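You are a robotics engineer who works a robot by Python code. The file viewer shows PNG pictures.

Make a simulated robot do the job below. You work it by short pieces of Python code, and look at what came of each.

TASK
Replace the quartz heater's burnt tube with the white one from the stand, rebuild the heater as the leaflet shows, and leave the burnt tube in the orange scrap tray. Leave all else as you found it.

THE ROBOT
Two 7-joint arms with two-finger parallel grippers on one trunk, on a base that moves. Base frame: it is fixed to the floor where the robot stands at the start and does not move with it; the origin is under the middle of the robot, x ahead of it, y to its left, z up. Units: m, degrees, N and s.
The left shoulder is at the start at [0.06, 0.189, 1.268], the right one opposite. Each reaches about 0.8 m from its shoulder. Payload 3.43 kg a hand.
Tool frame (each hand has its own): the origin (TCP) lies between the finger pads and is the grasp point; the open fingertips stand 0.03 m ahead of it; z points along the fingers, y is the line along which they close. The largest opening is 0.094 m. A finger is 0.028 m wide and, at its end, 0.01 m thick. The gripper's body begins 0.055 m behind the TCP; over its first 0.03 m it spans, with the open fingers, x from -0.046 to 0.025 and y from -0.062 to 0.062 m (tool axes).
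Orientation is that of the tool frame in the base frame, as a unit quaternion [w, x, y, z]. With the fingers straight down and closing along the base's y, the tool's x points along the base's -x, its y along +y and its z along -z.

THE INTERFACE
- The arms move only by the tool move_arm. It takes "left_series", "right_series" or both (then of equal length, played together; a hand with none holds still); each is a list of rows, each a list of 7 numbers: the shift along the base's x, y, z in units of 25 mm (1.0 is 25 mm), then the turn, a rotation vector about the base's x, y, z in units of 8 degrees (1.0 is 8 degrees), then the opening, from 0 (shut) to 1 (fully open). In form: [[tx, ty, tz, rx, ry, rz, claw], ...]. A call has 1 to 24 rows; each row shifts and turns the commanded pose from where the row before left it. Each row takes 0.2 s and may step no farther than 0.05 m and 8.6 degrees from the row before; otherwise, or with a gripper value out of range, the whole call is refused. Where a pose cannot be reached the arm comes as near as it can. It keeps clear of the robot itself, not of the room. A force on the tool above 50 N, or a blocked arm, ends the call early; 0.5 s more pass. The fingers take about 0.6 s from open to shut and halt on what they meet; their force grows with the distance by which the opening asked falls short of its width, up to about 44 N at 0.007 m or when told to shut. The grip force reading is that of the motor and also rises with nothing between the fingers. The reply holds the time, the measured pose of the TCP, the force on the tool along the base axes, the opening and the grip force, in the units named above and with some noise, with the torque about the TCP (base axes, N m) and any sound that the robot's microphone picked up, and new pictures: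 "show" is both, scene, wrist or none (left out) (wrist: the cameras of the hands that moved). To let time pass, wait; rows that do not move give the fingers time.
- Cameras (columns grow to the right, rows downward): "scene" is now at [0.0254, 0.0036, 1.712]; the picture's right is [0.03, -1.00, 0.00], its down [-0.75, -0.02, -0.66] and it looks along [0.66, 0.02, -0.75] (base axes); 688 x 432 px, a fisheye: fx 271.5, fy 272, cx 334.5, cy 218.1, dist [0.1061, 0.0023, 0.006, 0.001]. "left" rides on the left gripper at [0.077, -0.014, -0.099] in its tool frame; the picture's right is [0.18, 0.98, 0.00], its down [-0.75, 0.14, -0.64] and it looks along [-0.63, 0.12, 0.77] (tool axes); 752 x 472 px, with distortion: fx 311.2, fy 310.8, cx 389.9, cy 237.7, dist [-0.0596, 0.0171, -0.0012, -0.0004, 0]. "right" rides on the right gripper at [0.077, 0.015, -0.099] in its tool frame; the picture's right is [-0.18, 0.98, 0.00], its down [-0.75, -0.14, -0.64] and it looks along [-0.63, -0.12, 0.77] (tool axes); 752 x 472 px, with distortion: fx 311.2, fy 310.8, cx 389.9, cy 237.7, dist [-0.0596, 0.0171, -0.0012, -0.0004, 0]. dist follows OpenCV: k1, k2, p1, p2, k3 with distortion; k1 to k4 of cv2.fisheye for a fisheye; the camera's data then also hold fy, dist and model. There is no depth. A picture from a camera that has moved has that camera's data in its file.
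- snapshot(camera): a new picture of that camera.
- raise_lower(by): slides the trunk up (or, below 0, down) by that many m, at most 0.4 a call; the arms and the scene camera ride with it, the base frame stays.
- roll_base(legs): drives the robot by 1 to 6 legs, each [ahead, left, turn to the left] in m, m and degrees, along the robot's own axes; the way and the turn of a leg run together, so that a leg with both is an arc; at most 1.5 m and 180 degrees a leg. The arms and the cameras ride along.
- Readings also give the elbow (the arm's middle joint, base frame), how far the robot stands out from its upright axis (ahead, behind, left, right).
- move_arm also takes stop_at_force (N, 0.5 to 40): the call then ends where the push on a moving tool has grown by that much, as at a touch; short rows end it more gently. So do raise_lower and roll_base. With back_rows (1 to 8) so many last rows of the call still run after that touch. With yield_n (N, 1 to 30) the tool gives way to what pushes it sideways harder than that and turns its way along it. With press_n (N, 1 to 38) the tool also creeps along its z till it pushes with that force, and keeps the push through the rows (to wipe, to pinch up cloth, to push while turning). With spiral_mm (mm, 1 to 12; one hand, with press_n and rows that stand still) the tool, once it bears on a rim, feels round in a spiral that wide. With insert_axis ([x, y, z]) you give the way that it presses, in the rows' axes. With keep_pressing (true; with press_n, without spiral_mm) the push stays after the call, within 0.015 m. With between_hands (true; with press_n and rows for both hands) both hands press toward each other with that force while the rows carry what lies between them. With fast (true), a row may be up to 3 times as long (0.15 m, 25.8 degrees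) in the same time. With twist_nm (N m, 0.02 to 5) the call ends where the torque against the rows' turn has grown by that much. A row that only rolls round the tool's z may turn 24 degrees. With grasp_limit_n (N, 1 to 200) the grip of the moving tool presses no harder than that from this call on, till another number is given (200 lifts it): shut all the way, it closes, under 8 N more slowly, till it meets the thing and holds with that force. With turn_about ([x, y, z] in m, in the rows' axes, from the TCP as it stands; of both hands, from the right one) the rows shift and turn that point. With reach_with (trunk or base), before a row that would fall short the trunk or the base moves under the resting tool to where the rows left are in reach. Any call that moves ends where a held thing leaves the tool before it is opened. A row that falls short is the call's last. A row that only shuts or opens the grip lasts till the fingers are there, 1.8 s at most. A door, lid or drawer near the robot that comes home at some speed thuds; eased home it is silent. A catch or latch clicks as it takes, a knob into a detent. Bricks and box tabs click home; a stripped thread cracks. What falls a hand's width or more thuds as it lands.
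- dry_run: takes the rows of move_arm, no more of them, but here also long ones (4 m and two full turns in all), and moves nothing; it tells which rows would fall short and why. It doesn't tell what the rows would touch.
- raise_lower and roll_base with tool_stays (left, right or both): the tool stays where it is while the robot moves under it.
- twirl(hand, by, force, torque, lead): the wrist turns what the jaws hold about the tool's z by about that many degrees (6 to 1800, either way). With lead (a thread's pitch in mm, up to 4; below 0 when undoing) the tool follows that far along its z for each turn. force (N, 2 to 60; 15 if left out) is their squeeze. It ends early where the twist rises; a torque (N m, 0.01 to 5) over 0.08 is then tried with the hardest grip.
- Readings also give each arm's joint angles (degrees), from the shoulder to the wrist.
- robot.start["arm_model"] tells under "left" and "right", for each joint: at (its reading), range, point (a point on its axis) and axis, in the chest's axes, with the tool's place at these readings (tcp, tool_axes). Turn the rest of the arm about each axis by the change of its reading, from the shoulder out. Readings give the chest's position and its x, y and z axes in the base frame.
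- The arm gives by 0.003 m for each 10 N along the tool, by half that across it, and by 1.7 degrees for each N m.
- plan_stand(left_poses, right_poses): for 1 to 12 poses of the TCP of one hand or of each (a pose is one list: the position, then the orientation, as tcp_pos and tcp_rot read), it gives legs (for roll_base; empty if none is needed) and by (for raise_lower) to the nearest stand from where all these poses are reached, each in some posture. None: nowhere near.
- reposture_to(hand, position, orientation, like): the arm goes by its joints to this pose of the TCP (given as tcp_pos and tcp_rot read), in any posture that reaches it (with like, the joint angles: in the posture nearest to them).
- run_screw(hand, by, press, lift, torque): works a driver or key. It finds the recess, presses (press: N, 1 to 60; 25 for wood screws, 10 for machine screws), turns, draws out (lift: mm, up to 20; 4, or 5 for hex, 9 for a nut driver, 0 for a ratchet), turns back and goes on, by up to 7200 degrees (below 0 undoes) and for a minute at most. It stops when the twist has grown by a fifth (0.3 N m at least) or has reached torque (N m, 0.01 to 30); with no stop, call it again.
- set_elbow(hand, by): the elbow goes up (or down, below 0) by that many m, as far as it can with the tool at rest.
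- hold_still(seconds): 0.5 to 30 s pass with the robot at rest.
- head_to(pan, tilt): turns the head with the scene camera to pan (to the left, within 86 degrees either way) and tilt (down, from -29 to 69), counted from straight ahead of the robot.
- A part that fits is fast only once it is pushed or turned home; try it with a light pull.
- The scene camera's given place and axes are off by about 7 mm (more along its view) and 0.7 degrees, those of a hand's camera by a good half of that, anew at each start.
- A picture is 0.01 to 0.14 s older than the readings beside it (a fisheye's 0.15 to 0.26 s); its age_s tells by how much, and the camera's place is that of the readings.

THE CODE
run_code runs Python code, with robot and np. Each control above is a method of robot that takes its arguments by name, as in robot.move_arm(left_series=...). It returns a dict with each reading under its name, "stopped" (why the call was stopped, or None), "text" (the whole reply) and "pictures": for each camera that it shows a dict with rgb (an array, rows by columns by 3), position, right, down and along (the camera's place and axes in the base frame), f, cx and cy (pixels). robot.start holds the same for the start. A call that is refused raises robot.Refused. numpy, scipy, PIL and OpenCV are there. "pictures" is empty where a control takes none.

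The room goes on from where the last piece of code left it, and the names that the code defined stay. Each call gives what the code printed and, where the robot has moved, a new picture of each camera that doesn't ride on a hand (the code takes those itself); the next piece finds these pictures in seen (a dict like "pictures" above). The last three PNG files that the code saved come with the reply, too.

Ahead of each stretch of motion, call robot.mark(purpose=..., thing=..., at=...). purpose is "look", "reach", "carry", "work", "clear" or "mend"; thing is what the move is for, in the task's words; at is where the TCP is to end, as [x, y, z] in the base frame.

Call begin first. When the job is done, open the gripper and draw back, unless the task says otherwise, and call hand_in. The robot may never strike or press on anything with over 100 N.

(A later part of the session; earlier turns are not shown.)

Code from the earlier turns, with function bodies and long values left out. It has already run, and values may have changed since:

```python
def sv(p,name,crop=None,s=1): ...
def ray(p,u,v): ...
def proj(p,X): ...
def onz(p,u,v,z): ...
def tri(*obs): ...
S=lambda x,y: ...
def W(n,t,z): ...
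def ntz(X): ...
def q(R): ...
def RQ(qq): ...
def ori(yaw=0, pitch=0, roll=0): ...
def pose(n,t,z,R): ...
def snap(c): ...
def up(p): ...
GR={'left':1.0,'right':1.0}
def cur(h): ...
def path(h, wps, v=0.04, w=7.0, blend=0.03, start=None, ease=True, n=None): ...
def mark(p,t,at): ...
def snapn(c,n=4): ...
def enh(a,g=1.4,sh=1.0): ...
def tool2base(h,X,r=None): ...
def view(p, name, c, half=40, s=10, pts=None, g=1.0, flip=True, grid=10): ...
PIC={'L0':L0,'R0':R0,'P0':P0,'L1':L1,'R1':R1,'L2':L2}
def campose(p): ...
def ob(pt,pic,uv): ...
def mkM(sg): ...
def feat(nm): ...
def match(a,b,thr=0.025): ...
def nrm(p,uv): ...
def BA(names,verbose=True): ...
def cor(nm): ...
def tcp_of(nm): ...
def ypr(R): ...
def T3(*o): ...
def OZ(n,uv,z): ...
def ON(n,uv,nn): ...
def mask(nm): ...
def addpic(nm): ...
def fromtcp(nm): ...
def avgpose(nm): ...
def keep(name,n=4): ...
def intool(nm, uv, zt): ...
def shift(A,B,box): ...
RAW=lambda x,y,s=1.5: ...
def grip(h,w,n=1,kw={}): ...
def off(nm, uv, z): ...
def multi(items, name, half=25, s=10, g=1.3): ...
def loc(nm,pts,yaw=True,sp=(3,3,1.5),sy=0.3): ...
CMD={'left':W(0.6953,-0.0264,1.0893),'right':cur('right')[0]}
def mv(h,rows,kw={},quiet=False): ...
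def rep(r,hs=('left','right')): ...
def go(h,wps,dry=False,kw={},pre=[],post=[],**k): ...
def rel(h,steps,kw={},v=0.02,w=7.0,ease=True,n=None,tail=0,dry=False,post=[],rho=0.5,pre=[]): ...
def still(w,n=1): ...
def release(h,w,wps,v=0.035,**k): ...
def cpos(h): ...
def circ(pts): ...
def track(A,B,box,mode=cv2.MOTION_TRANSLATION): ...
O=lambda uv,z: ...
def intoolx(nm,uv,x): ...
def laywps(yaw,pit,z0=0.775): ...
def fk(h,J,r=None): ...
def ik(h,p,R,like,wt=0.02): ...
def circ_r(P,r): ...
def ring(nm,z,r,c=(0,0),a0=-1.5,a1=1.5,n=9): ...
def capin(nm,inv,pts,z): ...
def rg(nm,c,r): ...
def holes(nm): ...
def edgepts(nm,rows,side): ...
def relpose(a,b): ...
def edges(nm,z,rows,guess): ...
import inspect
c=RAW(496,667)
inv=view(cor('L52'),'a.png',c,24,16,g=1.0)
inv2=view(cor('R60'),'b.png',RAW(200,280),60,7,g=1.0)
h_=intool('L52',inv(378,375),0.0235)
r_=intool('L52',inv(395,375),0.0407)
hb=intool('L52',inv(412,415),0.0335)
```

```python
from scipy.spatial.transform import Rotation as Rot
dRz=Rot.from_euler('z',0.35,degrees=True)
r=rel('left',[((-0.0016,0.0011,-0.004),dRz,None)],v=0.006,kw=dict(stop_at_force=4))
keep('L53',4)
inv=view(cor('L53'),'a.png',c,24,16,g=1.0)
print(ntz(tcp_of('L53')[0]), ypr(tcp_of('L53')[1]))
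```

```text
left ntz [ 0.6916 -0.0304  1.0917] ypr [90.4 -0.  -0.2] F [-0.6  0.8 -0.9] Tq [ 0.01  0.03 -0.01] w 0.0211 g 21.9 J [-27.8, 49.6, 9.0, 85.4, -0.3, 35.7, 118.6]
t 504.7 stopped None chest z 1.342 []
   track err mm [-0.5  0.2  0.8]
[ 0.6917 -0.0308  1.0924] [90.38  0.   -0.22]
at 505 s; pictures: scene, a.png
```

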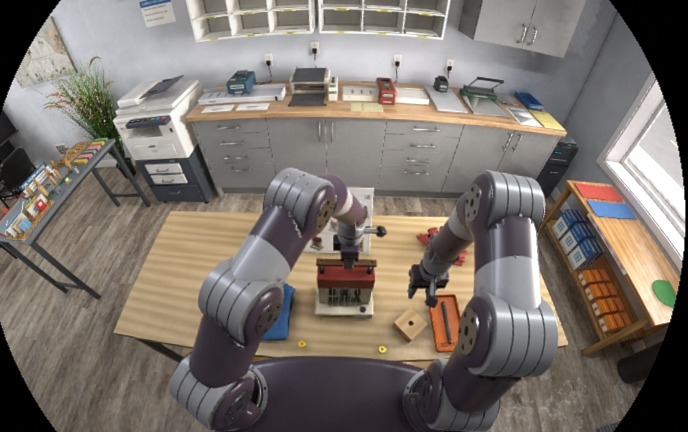

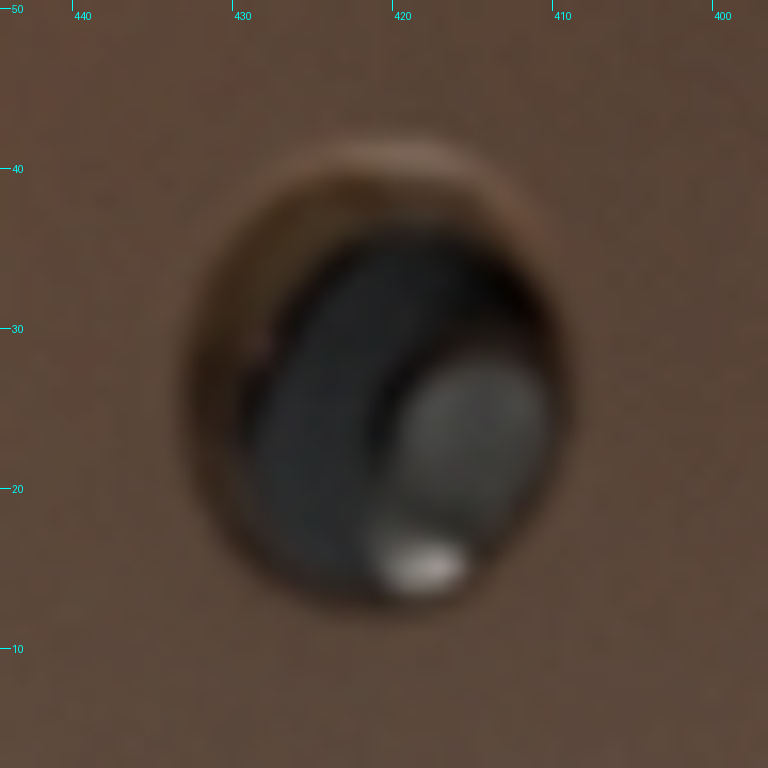

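```python
r_=intool('L53',inv(478,438),1.0924-1.055)
print((r_-h_)*1e3)
keep('R61',4)
inv2=view(cor('R61'),'b.png',RAW(200,280),60,7,g=1.0)
keep('P7',6)
inv3=view(cor('P7'),'a.png',(347,265),(40,22),14,g=1.0,flip=False)
```

```text
[-0.2034 -1.1438 13.9   ]
Traceback (most recent call last):
  File "code114", line 6, in <module>
    inv3=view(cor('P7'),'a.png',(347,265),(40,22),14,g=1.0,flip=False)
              ~~~^^^^^^
  File "code15", line 6, in cor
    c,Rc=campose(p);c=c+Rc.apply(D[nm[0]][0]);M=(Rc*D[nm[0]][1]).as_matrix()
                                 ~^^^^^^^
KeyError: 'P'
at 505 s; pictures: b.png
```

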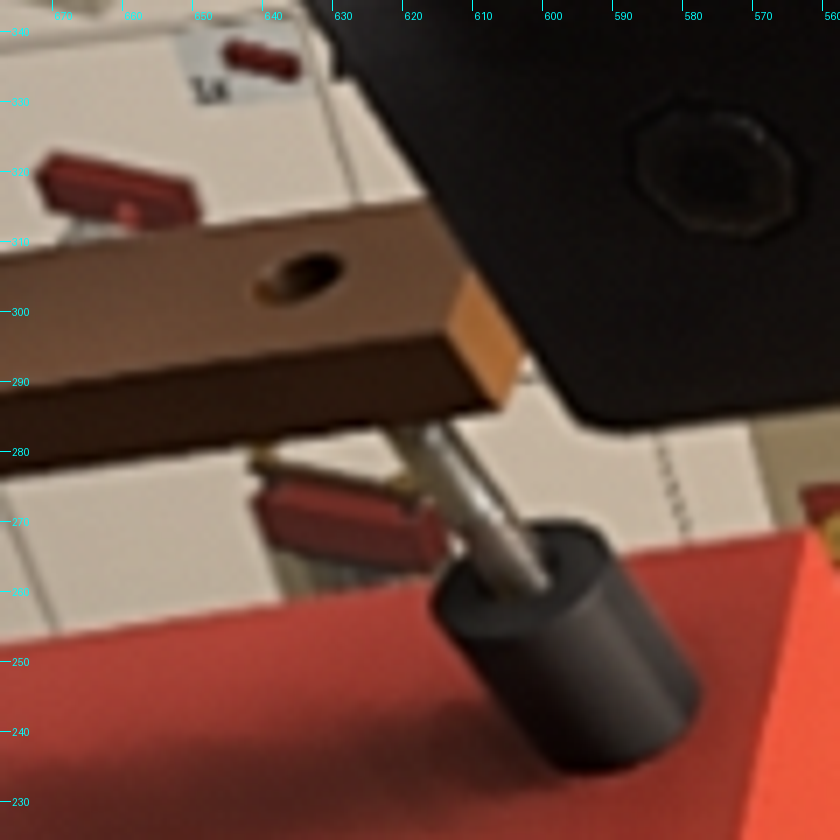

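```python
r=rel('left',[((0.0007,0.0001,-0.003),dRz,None),((0.0007,0.0001,-0.032),dRz,None)],v=0.004,ease=False,rho=1,kw=dict(stop_at_force=4))
keep('L54',4);keep('R62',4)
inv=view(cor('L54'),'a.png',c,24,16,g=1.0)
inv2=view(cor('R62'),'b.png',RAW(200,280),60,7,g=1.0)
print(ntz(tcp_of('L54')[0]), ypr(tcp_of('L54')[1]))
```

```text
left ntz [ 0.6929 -0.0306  1.0716] ypr [90.9 -0.4 -0.1] F [-0.2  0.9 -0.1] Tq [ 0.02 -0.03  0.03] w 0.0211 g 21.4 J [-27.5, 52.3, 9.8, 83.6, 0.3, 33.9, 118.2]
t 506.8 stopped stopped in row 8 (left hand): the force on the tool changed by as much as was asked; the commanded pose now lies on the row's line, as far along as the tool got chest z 1.3419 []
   track err mm [0. 0. 0.]
[ 0.6934 -0.0309  1.072 ] [90.81 -0.32 -0.11]
at 507 s; pictures: scene, a.png, b.png
```

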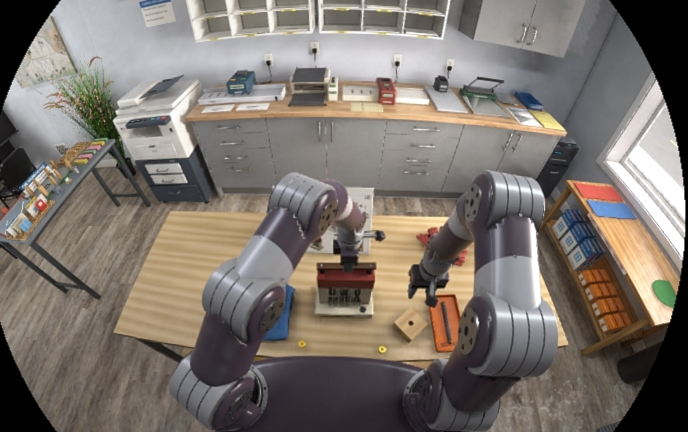

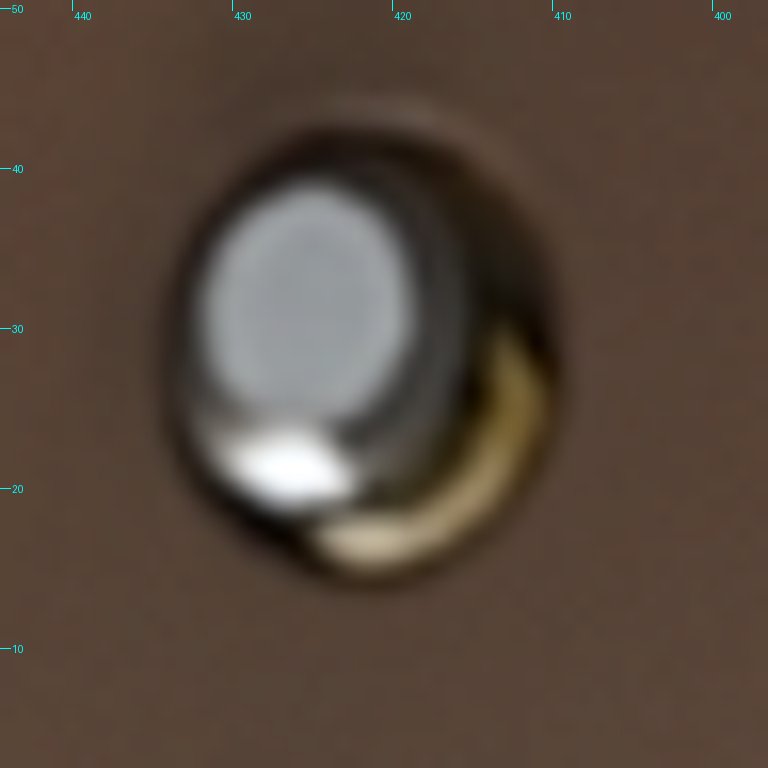

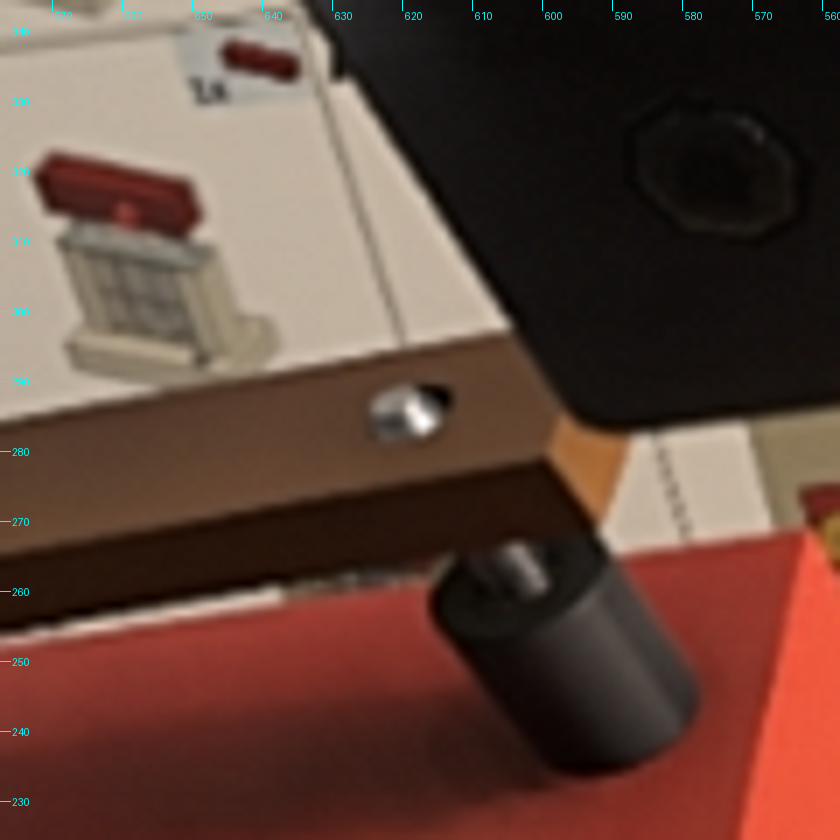

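```python
keep('P7',8)
inv3=view(PIC['P7'],'a.png',(347,269),(40,22),14,g=1.0,flip=False)
sv(up(PIC['R62']),'b.png',crop=(0,120,260,300),s=4)
h2=intool('L54',inv(362,355),0.0205); r2=intool('L54',inv(305,308),1.072-1.055);print(h2,r2,(r2-h2)*1e3)
```

```text
[0.0715 0.0004 0.0205] [0.0711 0.0013 0.017 ] [-0.3144  0.9371 -3.5   ]
at 507 s; pictures: a.png, b.png
```

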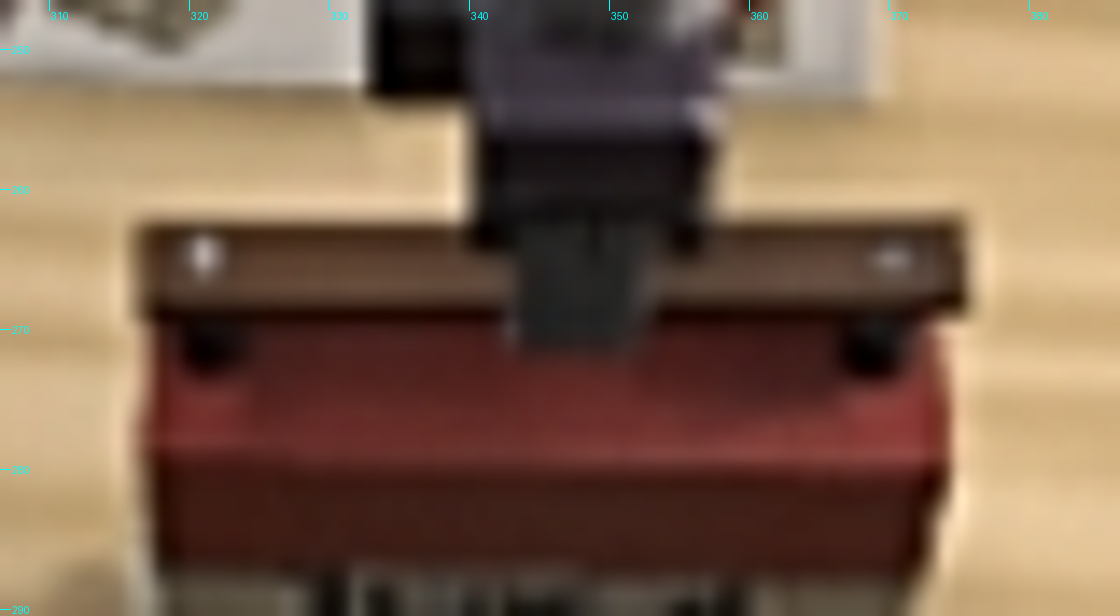

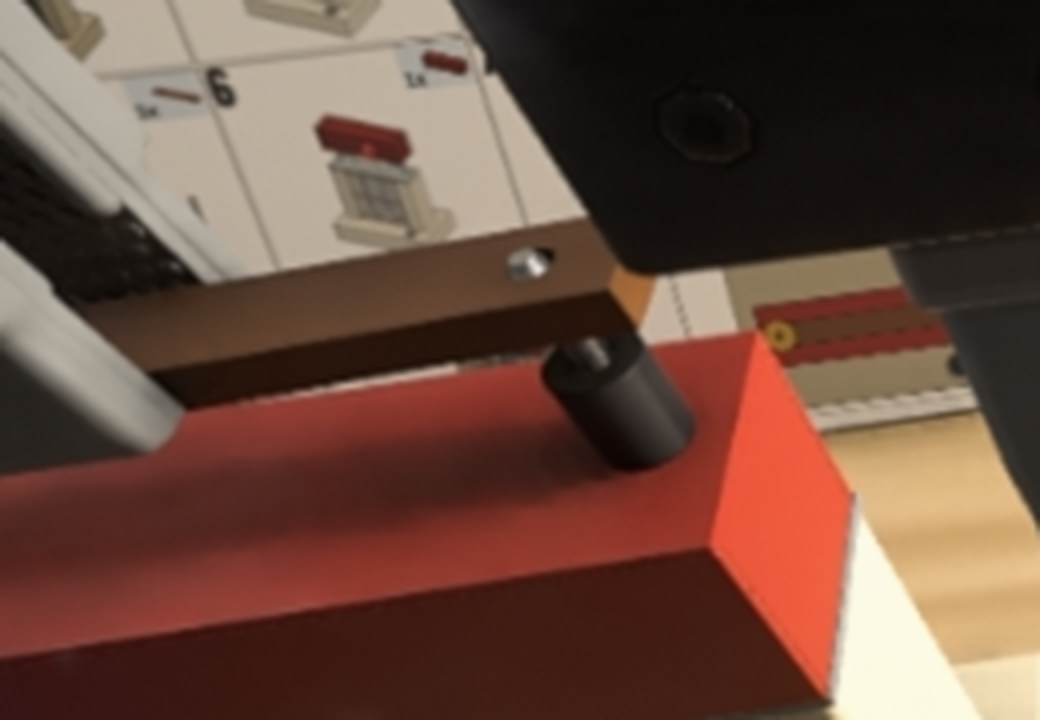

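```python
r=rel('left',[((-0.0008,0.0004,0.0),None,None,0.001),((-0.0008,0.0004,-0.012),None,None)],v=0.003,ease=False,rho=1,kw=dict(stop_at_force=5))
keep('L55',4);keep('R63',4)
inv=view(cor('L55'),'a.png',c,24,16,g=1.0)
sv(up(PIC['R63']),'b.png',crop=(0,120,260,300),s=4)
print(ntz(tcp_of('L55')[0]), ypr(tcp_of('L55')[1]))
```

```text
left ntz [ 0.6931 -0.03    1.0623] ypr [90.9 -0.1 -0.1] F [-0.1  0.  -0.4] Tq [-0.01  0.    0.01] w 0.0211 g 21.7 J [-27.7, 53.5, 10.1, 82.9, -0.2, 33.2, 118.8]
t 508.7 stopped stopped in row 5 (left hand): the force on the tool changed by as much as was asked; the commanded pose now lies on the row's line, as far along as the tool got chest z 1.342 []
   track err mm [0. 0. 0.]
[ 0.6936 -0.0308  1.0624] [90.87 -0.02 -0.05]
at 509 s; pictures: scene, a.png, b.png
```

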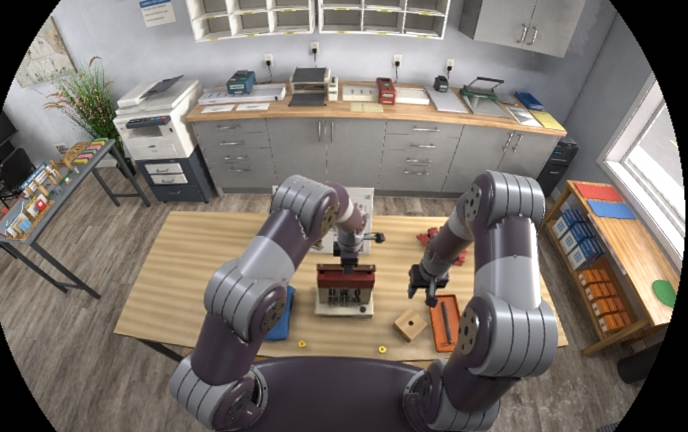

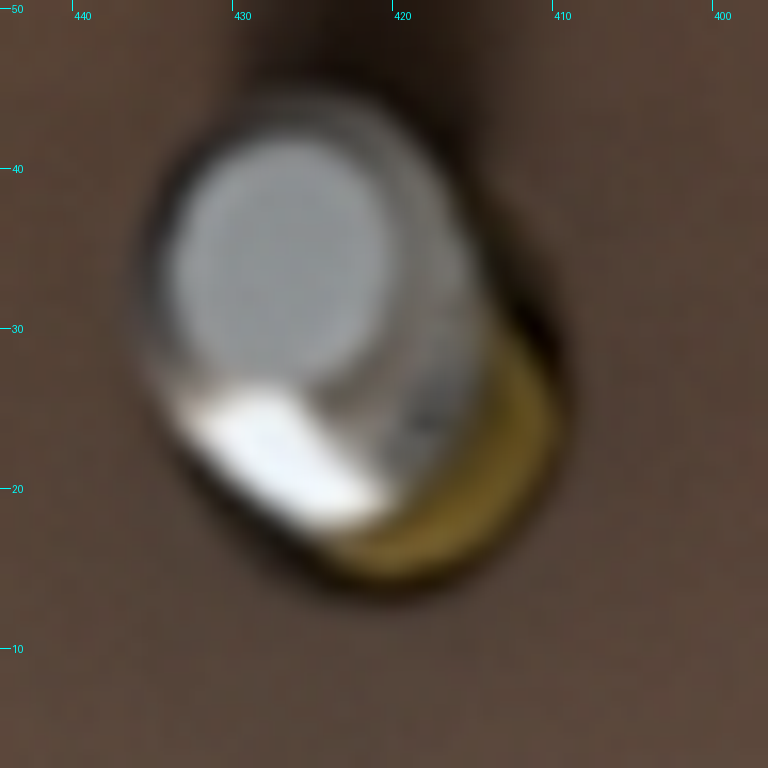

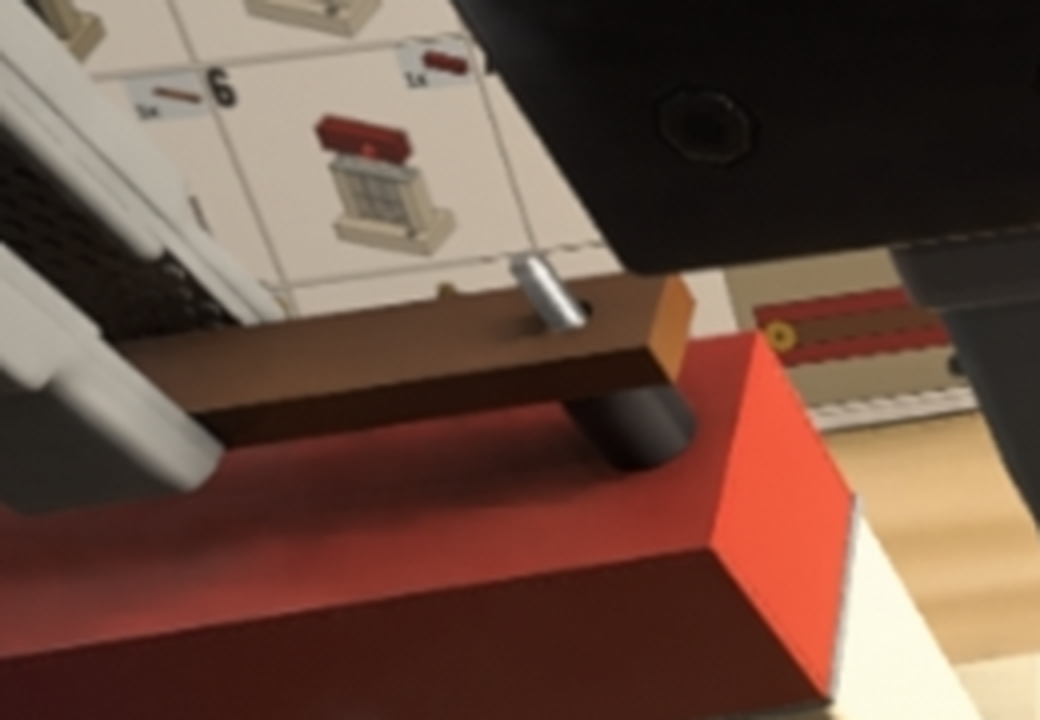

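```python
p=cpos('left');print(p, ntz(CMD['left']))
wL=[((0.692,-0.028,1.108),None,0.04),((0.655,0.0,1.12),ori(90,0,0),0.042),((0.58,0.075,1.07),None,0.042),((0.52,0.12,0.95),None,0.042),((0.5162,0.1244,0.845),None,0.042)]
GRsave=GR['left'];GR['left']=0.036/0.094
go('left',wL,dry=True,pre=still(0.036),v=0.035)
GR['left']=GRsave
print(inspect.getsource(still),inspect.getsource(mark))
```

```text
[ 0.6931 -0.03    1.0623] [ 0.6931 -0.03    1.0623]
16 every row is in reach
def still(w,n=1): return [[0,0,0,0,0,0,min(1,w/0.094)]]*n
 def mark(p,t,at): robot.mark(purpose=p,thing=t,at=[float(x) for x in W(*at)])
at 509 s; pictures: scene
```

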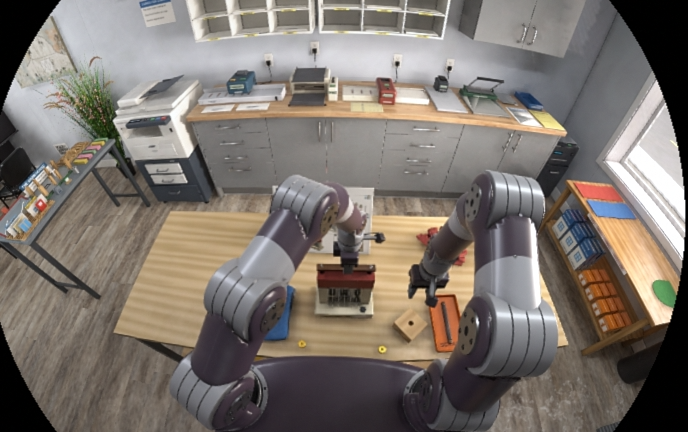

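```python
mark('clear','handle',(0.692,-0.028,1.108))
r=release('left',0.036,wL[:1],v=0.025)
mark('reach','left brass nut',(0.5162,0.1244,0.8036))
r=go('left',wL[1:],v=0.038)
keep('L56',4);keep('R64',4)
sv(up(PIC['L56']),'a.png',s=1.5)
sv(up(PIC['R64']),'b.png',crop=(0,120,260,300),s=4)
```

```text
left ntz [ 0.6888 -0.0278  1.1084] ypr [90.8 -0.4  0.1] F [-0.7  0.1 -0.4] Tq [-0.01 -0.03  0.02] w 0.0398 g 0.2 J [-27.4, 47.2, 9.3, 86.3, 0.4, 37.0, 118.0]
t 510.7 stopped None chest z 1.342 []
   track err mm [-3.2  0.2  0.4]
left ntz [0.5168 0.1254 0.8437] ypr [90.2  0.1 -0.2] F [0.4 0.2 0.5] Tq [-0.02 -0.02 -0.02] w 0.0419 g 0.1 J [-14.6, 39.0, 90.4, 49.1, -11.9, 1.2, 116.8]
t 514.3 stopped None chest z 1.323 []
   track err mm [ 0.6  1.  -1.3]
at 514 s; pictures: scene, a.png, b.png
```

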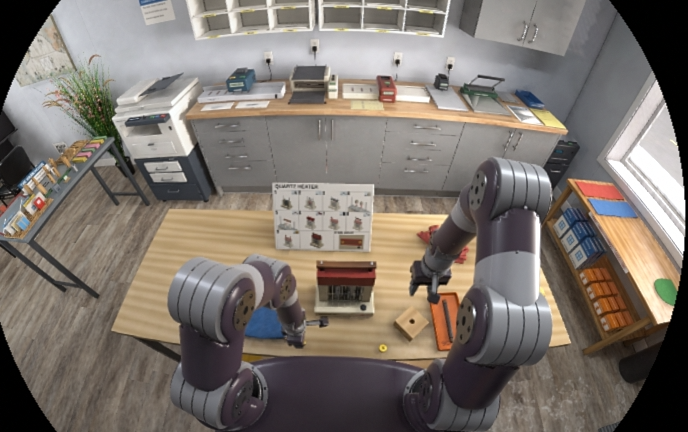

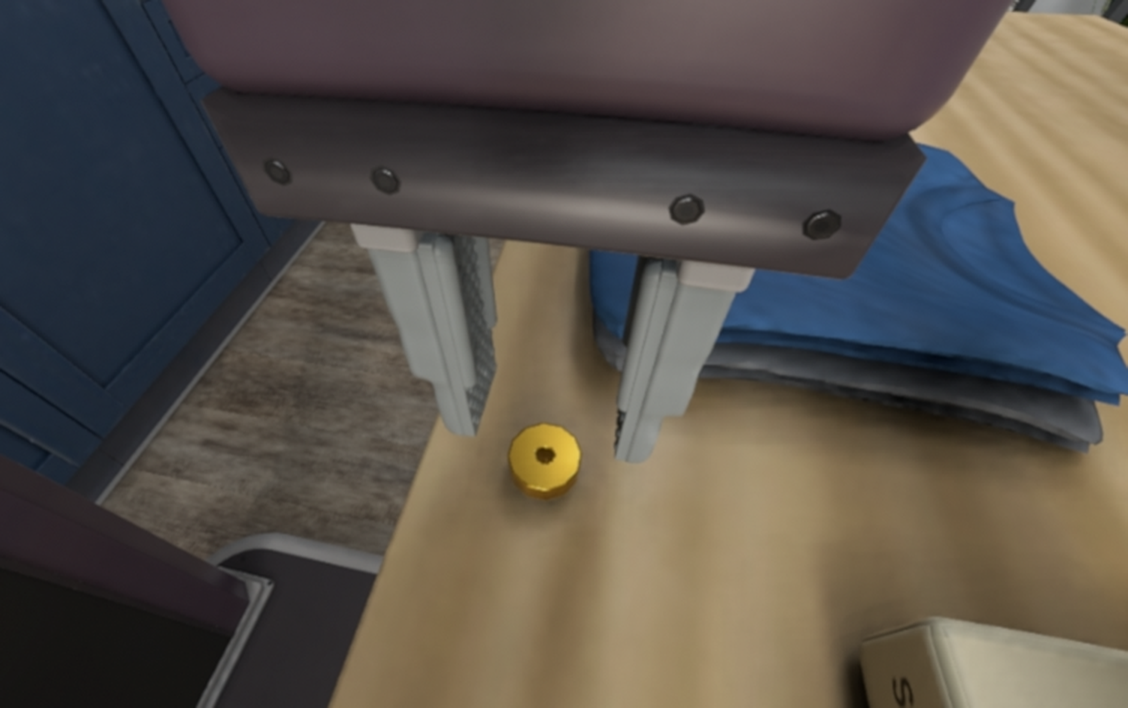

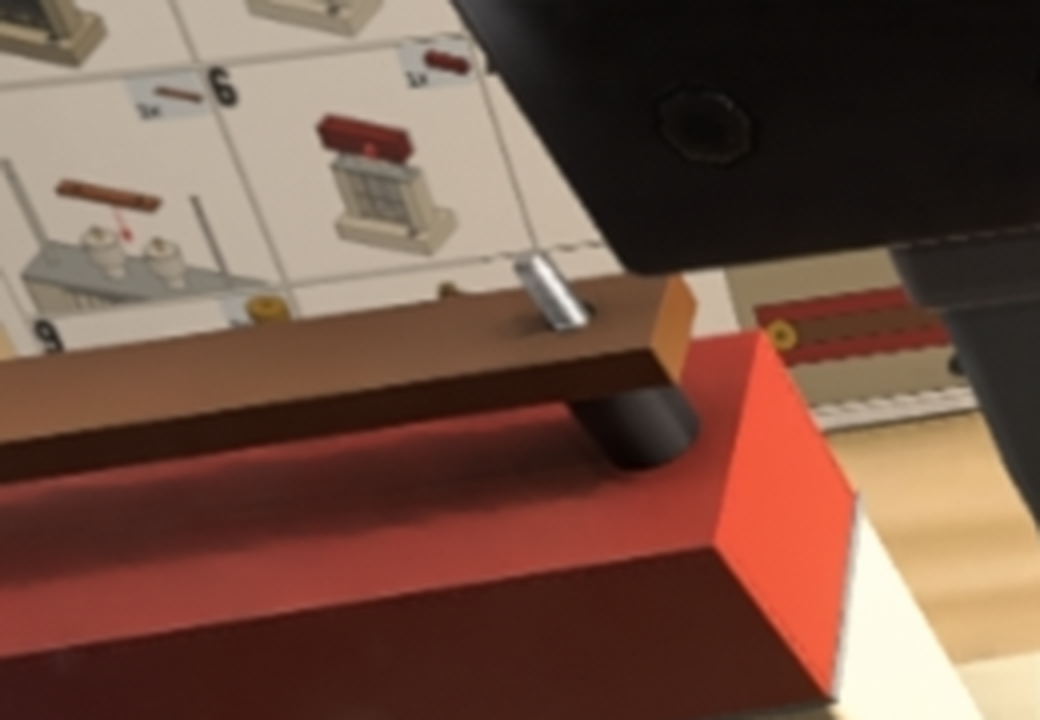

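```python
c=RAW(545,457)
inv=view(cor('L56'),'a.png',c,36,11,g=1.0)
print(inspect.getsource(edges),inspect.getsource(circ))
```

```text
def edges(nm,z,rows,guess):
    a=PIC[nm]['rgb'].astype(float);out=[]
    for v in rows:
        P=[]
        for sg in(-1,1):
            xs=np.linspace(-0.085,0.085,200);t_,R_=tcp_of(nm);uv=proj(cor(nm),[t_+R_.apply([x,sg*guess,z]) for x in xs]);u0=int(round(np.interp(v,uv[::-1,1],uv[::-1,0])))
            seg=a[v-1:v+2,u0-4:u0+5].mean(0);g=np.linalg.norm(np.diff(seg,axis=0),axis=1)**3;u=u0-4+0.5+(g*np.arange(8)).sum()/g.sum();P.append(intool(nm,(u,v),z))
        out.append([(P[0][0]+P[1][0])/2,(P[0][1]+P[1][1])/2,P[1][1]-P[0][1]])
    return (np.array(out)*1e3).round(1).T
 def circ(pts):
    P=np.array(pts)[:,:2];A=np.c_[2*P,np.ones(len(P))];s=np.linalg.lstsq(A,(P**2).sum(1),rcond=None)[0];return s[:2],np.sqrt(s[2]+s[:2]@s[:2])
at 514 s; pictures: a.png
```

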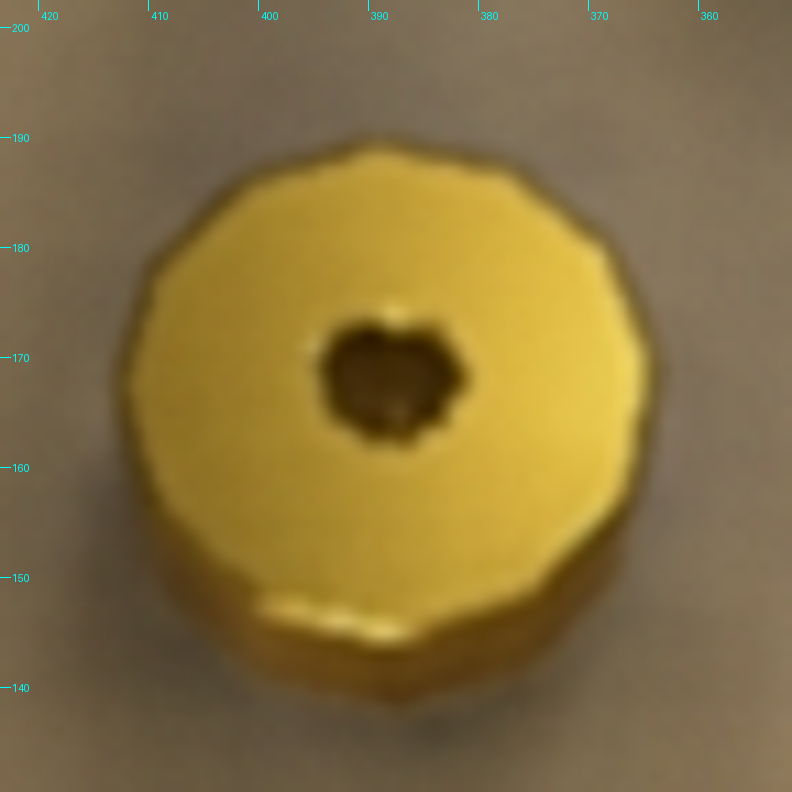

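```python
pts=[(378,143),(515,172),(608,245),(655,362),(628,500),(540,590),(400,640),(255,608),(162,515),(120,392),(152,272),(245,185)]
for z in (0.783,0.784,0.786):
    P=np.array([off('L56',inv(*q),z) for q in pts]);cc,rr=circ(P)
    ang=np.degrees(np.arctan2(P[:,1]-cc[1],P[:,0]-cc[0]))
    print(z,cc,rr,off('L56',inv(390,378),z),(ang%30).round(0))
print(ntz(tcp_of('L56')[0]))
```

```text
0.783 [-0.0018  0.0009] 0.013906817998680043 [-0.0017  0.0009 -0.0611] [13. 11. 14. 14. 11. 13. 13. 13. 14. 14. 14. 14.]
0.784 [-0.0017  0.0004] 0.013820000239043931 [-0.0017  0.0004 -0.0601] [13. 11. 14. 14. 11. 13. 13. 13. 14. 14. 14. 14.]
0.786 [-0.0015 -0.0006] 0.013646364719771679 [-0.0015 -0.0006 -0.0581] [13. 11. 14. 14. 11. 13. 13. 13. 14. 14. 14. 14.]
[0.5169 0.1252 0.8441]
at 514 s; pictures: none, as the robot has not moved
```

```python
r=rel('left',[((-0.0017,0.0004,-0.018),None,0.04),((-0.0017,0.0004,-0.0402),None,0.036)],v=0.012,post=still(0,3),kw=dict(grasp_limit_n=20))
keep('L57',4)
inv=view(cor('L57'),'a.png',(386,205),48,8,g=1.0)
print(ntz(tcp_of('L57')[0]), ypr(tcp_of('L57')[1]))
```

```text
left ntz [0.5135 0.125  0.8034] ypr [90.4  0.5 -0.2] F [ 0.3 -0.2  0.3] Tq [ 0.02 -0.01  0.01] w 0.0268 g 17.8 J [-14.8, 52.8, 90.1, 35.0, -12.3, 2.1, 117.5]
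t 516.9 stopped None chest z 1.3301 []
   track err mm [-1.3 -0.3 -0.8]
[0.5138 0.125  0.8039] [90.31  0.42 -0.18]
at 517 s; pictures: scene, a.png
```

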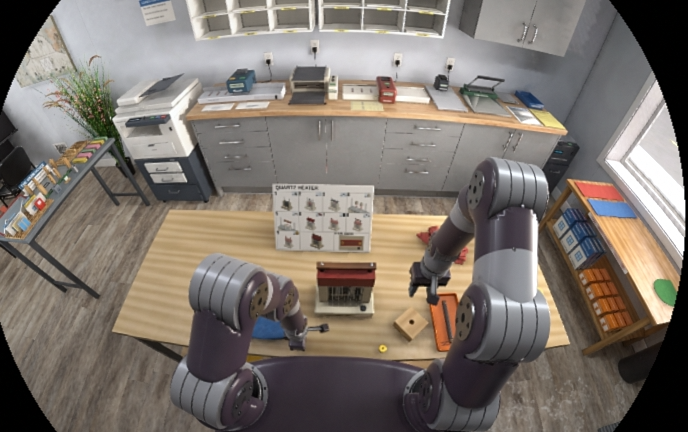

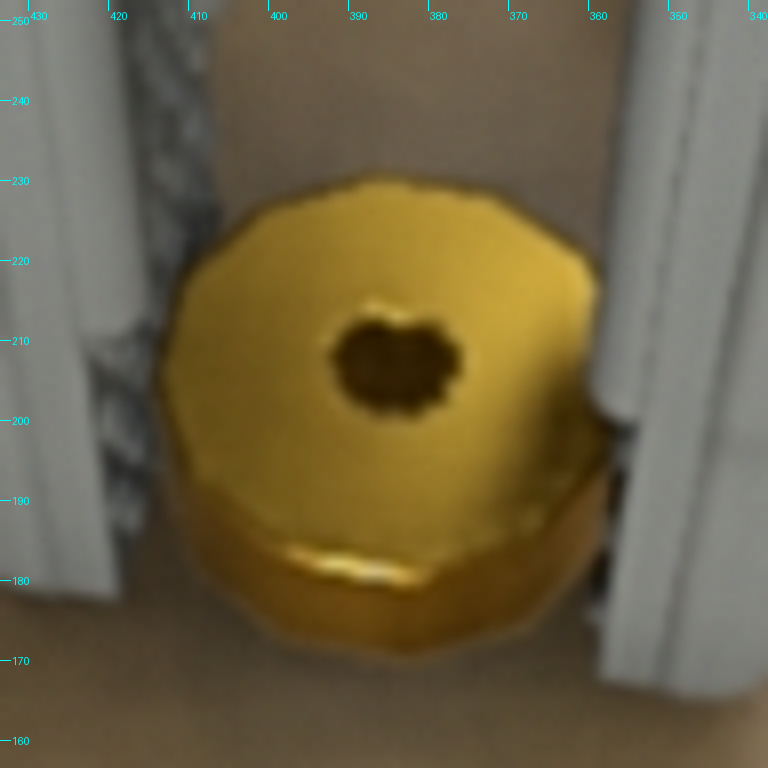

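```python
nutL=intool('L57',inv(395,365),0.0199);print(nutL)
pts=[(382,175),(490,193),(585,258),(535,528),(410,582),(285,548),(195,475),(160,375),(185,278),(265,208)]
P=np.array([intool('L57',inv(*q),0.0199) for q in pts]);print(circ(P))
wL=[((0.5145,0.1245,0.85),None,None),((0.52,0.12,0.95),ori(90,0,0),None),((0.59,0.095,1.07),None,None),((0.665,0.062,1.128),None,None),((0.6918,0.0530,1.124),None,None,0.02)]
go('left',wL,dry=True,v=0.038)
```

```text
[ 0.0004 -0.      0.0199]
(array([0.0002, 0.    ]), np.float64(0.01370927899532042))
14 every row is in reach
at 517 s; pictures: scene
```

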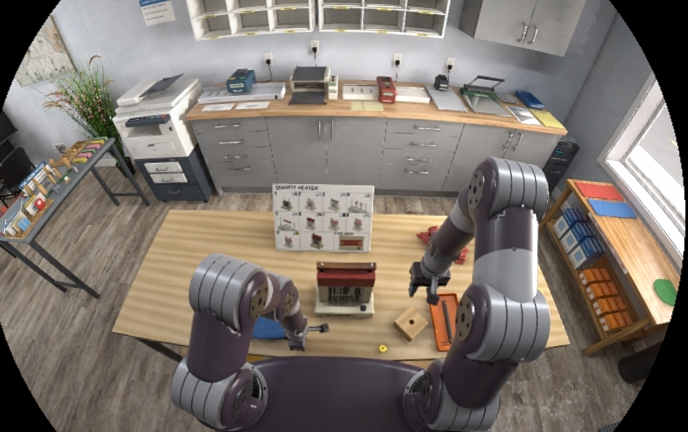

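```python
mark('carry','left brass nut',(0.6918,0.0530,1.082))
r=go('left',wL,v=0.038)
keep('L58',4)
sv(up(PIC['L58']),'b.png',s=1.5)
inv=view(cor('L58'),'a.png',(388,175),56,7,g=1.0)
print(ntz(tcp_of('L58')[0]), ypr(tcp_of('L58')[1]))
```

```text
left ntz [0.6913 0.0524 1.1232] ypr [89.8 -0.1 -0.1] F [-0.1 -0.3  0.2] Tq [-0.01  0.    0.02] w 0.0268 g 17.7 J [-17.9, 46.0, 1.9, 99.9, 0.1, 32.0, 107.7]
t 520.6 stopped None chest z 1.3489 []
   track err mm [-0.5 -0.6 -0.8]
[0.6911 0.053  1.1234] [89.8  -0.1  -0.12]
at 521 s; pictures: scene, b.png, a.png
```

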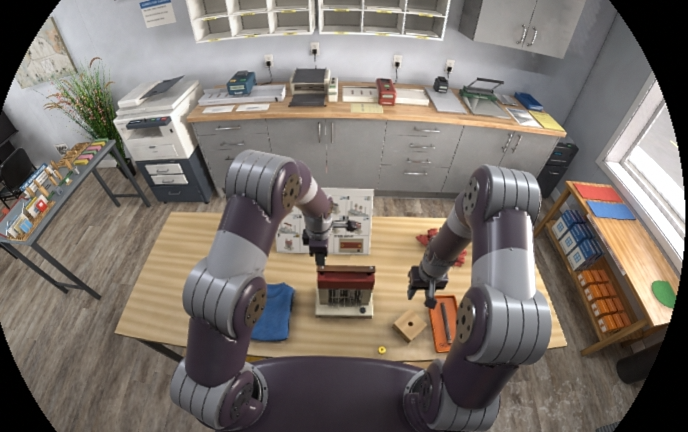

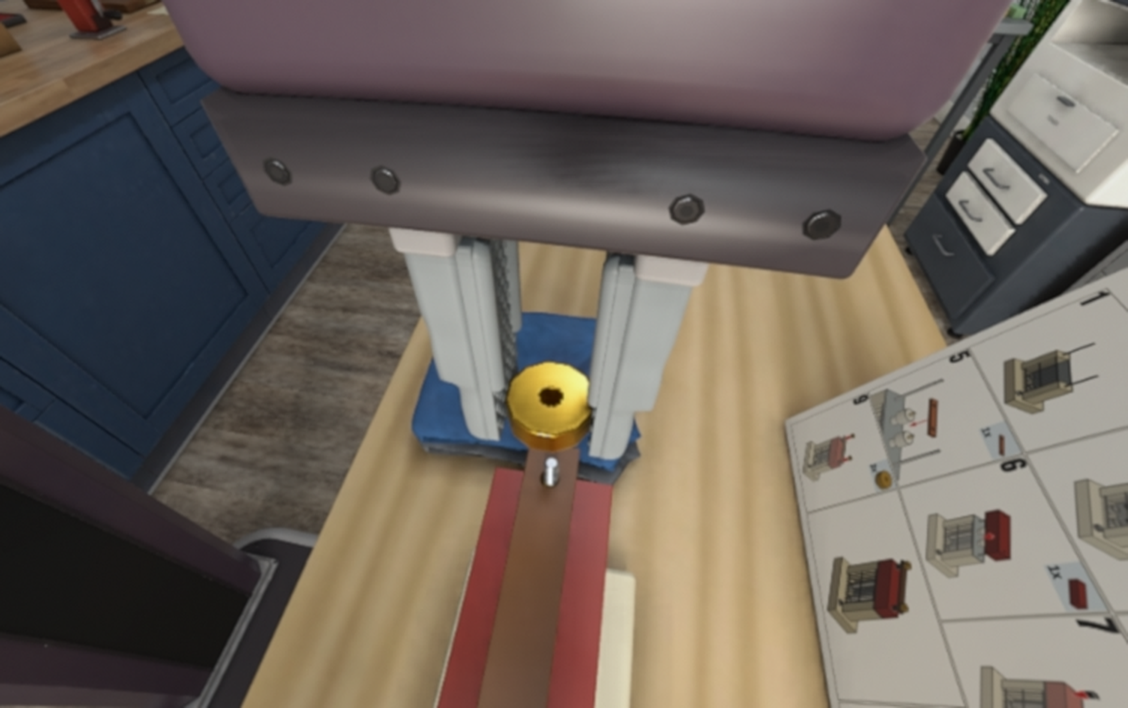

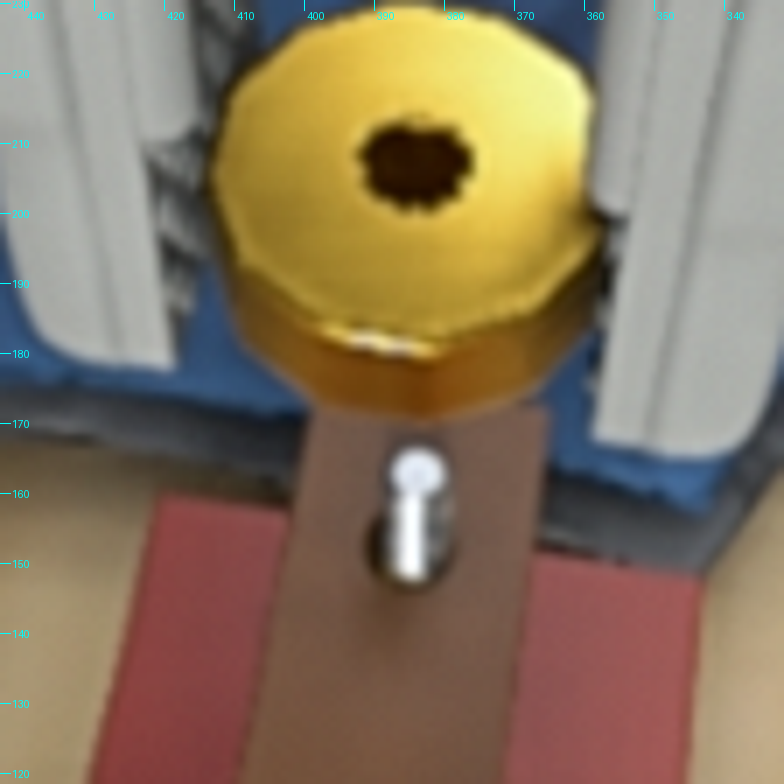

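```python
print('rod tip',off('L58',inv(418,472),1.055),OZ('L58',inv(418,472),1.055))
print('hole',off('L58',inv(411,545),1.040),OZ('L58',inv(411,545),1.040))
print('nut',intool('L58',inv(415,163),0.0199))
ROD_L=OZ('L58',inv(418,472),1.055)
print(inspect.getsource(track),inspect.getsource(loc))
# reference features on the hood / handle
refs={'hoodA':(160,494),'hoodB':(704,573)}
REF={k:OZ('L58',inv(*q),1.0085) for k,q in refs.items()};print(REF)
REF['holefront']=OZ('L58',inv(408,594),1.040);print(REF)
```

```text
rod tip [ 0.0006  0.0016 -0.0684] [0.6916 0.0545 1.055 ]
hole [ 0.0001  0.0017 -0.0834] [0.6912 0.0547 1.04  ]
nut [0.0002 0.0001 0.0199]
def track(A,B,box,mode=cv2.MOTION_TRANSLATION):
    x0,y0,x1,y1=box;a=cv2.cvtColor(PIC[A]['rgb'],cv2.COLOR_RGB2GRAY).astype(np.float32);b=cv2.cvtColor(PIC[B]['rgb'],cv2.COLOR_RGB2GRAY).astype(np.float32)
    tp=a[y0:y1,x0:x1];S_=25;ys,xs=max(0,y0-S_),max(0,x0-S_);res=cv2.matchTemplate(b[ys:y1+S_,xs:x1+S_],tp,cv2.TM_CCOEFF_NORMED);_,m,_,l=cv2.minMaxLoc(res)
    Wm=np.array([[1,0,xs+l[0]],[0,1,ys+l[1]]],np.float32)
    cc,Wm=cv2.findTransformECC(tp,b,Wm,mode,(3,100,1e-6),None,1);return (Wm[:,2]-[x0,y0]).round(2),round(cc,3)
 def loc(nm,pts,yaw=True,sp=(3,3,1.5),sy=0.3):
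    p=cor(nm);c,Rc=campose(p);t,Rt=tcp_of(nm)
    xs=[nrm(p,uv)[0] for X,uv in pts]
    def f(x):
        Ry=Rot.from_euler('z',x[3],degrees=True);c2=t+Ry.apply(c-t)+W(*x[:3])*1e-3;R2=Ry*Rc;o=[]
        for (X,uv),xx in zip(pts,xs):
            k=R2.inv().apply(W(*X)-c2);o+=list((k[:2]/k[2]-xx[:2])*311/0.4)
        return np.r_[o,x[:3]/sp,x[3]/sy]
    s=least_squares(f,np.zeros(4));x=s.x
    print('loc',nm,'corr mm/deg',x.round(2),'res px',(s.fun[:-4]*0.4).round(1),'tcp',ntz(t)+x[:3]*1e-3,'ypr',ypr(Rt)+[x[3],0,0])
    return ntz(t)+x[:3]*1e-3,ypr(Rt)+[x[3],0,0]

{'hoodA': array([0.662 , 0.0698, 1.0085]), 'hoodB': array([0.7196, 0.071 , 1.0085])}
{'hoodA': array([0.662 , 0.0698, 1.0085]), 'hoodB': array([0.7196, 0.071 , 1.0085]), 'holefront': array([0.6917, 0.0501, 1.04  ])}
at 521 s; pictures: none, as the robot has not moved
```

```python
r=rel('left',[((0.0006,0.0017,-0.012),None,None),((0.0006,0.0017,-0.029),None,None)],v=0.009)
keep('L59',4)
inv=view(cor('L59'),'a.png',(388,175),56,7,g=1.0)
print(ntz(tcp_of('L59')[0]), ypr(tcp_of('L59')[1]))
print(proj(cor('L59'),[W(*v) for v in REF.values()]))
```

```text
left ntz [0.6904 0.0526 1.0933] ypr [89.8 -0.1 -0.1] F [ 0.3 -0.2 -0.5] Tq [ 0.02 -0.02  0.01] w 0.0268 g 17.9 J [-17.8, 49.4, 3.4, 98.4, 0.1, 28.6, 107.6]
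t 522.2 stopped None chest z 1.3489 []
   track err mm [-1.7 -1.8 -1.3]
[0.6904 0.0529 1.0937] [89.8  -0.09 -0.1 ]
[[423.1307 179.5696]
 [336.5626 167.5311]
 [383.4108 167.9766]]
at 522 s; pictures: scene, a.png
```

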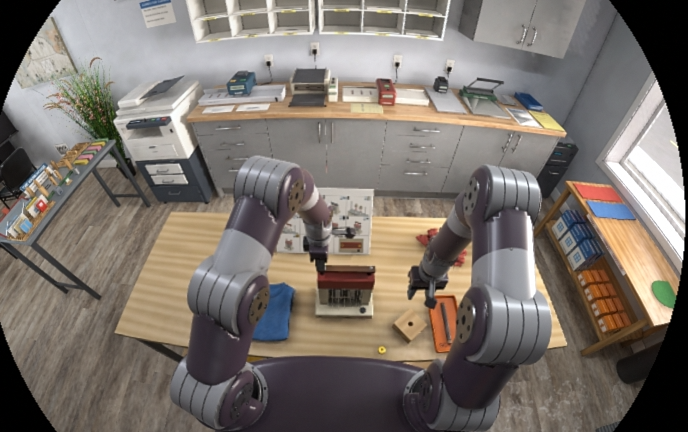

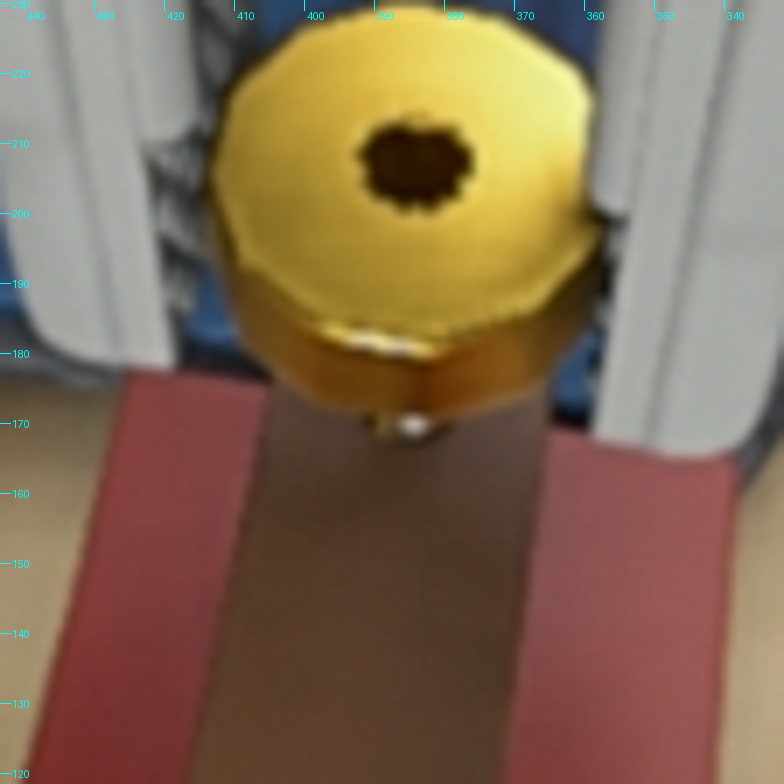

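```python
t0=ntz(tcp_of('L59')[0])
B=OZ('L59',inv(740,458),1.0085);Hf=OZ('L59',inv(408,441),1.040);Ae=OZ('L59',inv(200,376),1.0085)
print(B,REF['hoodB'],B-REF['hoodB']);print(Hf,REF['holefront'],Hf-REF['holefront']);print(Ae)
print('rod-tcp',ROD_L-t0)
def hedges(nm,iv,Ls,Rs,z=1.040):
    return [OZ(nm,iv(*q),z).round(4) for q in Ls+Rs]
print(hedges('L59',inv,[(262,430),(215,660)],[(548,430),(518,660)]))
inv0=view(cor('L58'),'b.png',(388,175),56,7,g=1.0)
print(hedges('L58',inv0,[(296,500),(262,680)],[(540,500),(517,680)]))
```

```text
[0.719  0.0691 1.0085] [0.7196 0.071  1.0085] [-0.0007 -0.0019  0.    ]
[0.6908 0.0497 1.04  ] [0.6917 0.0501 1.04  ] [-0.0009 -0.0004  0.    ]
[0.6678 0.0687 1.0085]
rod-tcp [ 0.0012  0.0017 -0.0387]
[array([0.6795, 0.0486, 1.04  ]), array([0.68, 0.03, 1.04]), array([0.7013, 0.0525, 1.04  ]), array([0.7015, 0.0339, 1.04  ])]
[array([0.6802, 0.0572, 1.04  ]), array([0.6807, 0.0403, 1.04  ]), array([0.702, 0.061, 1.04 ]), array([0.7022, 0.0441, 1.04  ])]
at 522 s; pictures: b.png
```

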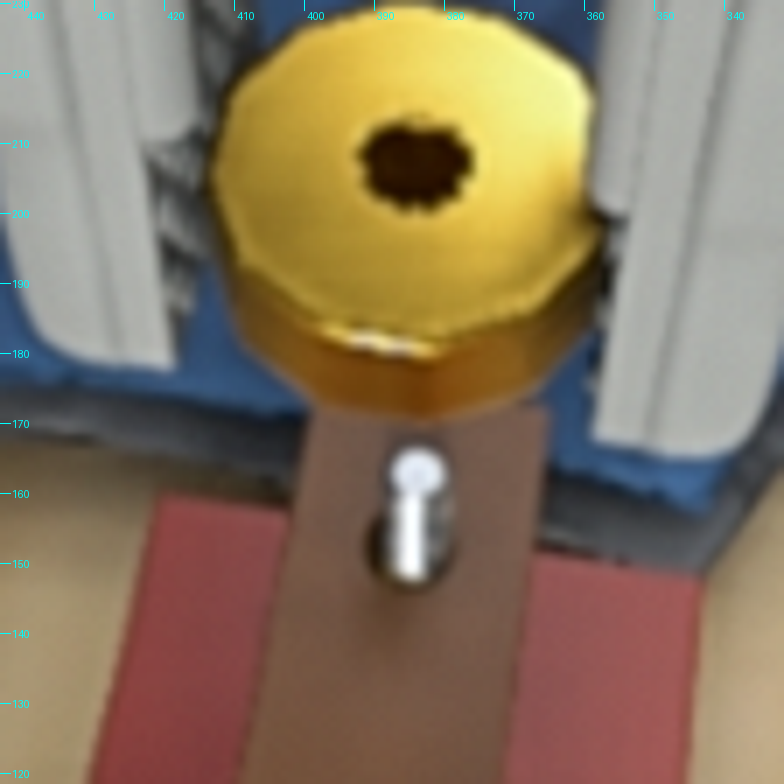

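```python
r=rel('left',[((0.0003,0.0004,-0.003),None,None),((0.0003,0.0004,-0.018),None,None)],v=0.003,ease=False,rho=1,kw=dict(stop_at_force=3))
keep('L60',4)
inv=view(cor('L60'),'a.png',(388,190),56,7,g=1.0)
print(ntz(tcp_of('L60')[0]), ypr(tcp_of('L60')[1]))
```

```text
left ntz [0.6907 0.0545 1.0796] ypr [89.8 -0.1 -0.1] F [ 0.2 -0.6 -0.1] Tq [0.02 0.02 0.01] w 0.0268 g 17.7 J [-17.6, 51.2, 4.0, 97.3, 0.1, 27.2, 107.5]
t 524.2 stopped stopped in row 7 (left hand): the force on the tool changed by as much as was asked; the commanded pose now lies on the row's line, as far along as the tool got chest z 1.3488 []
   track err mm [0. 0. 0.]
[0.6914 0.0543 1.0791] [89.75 -0.11 -0.1 ]
at 524 s; pictures: scene, a.png
```

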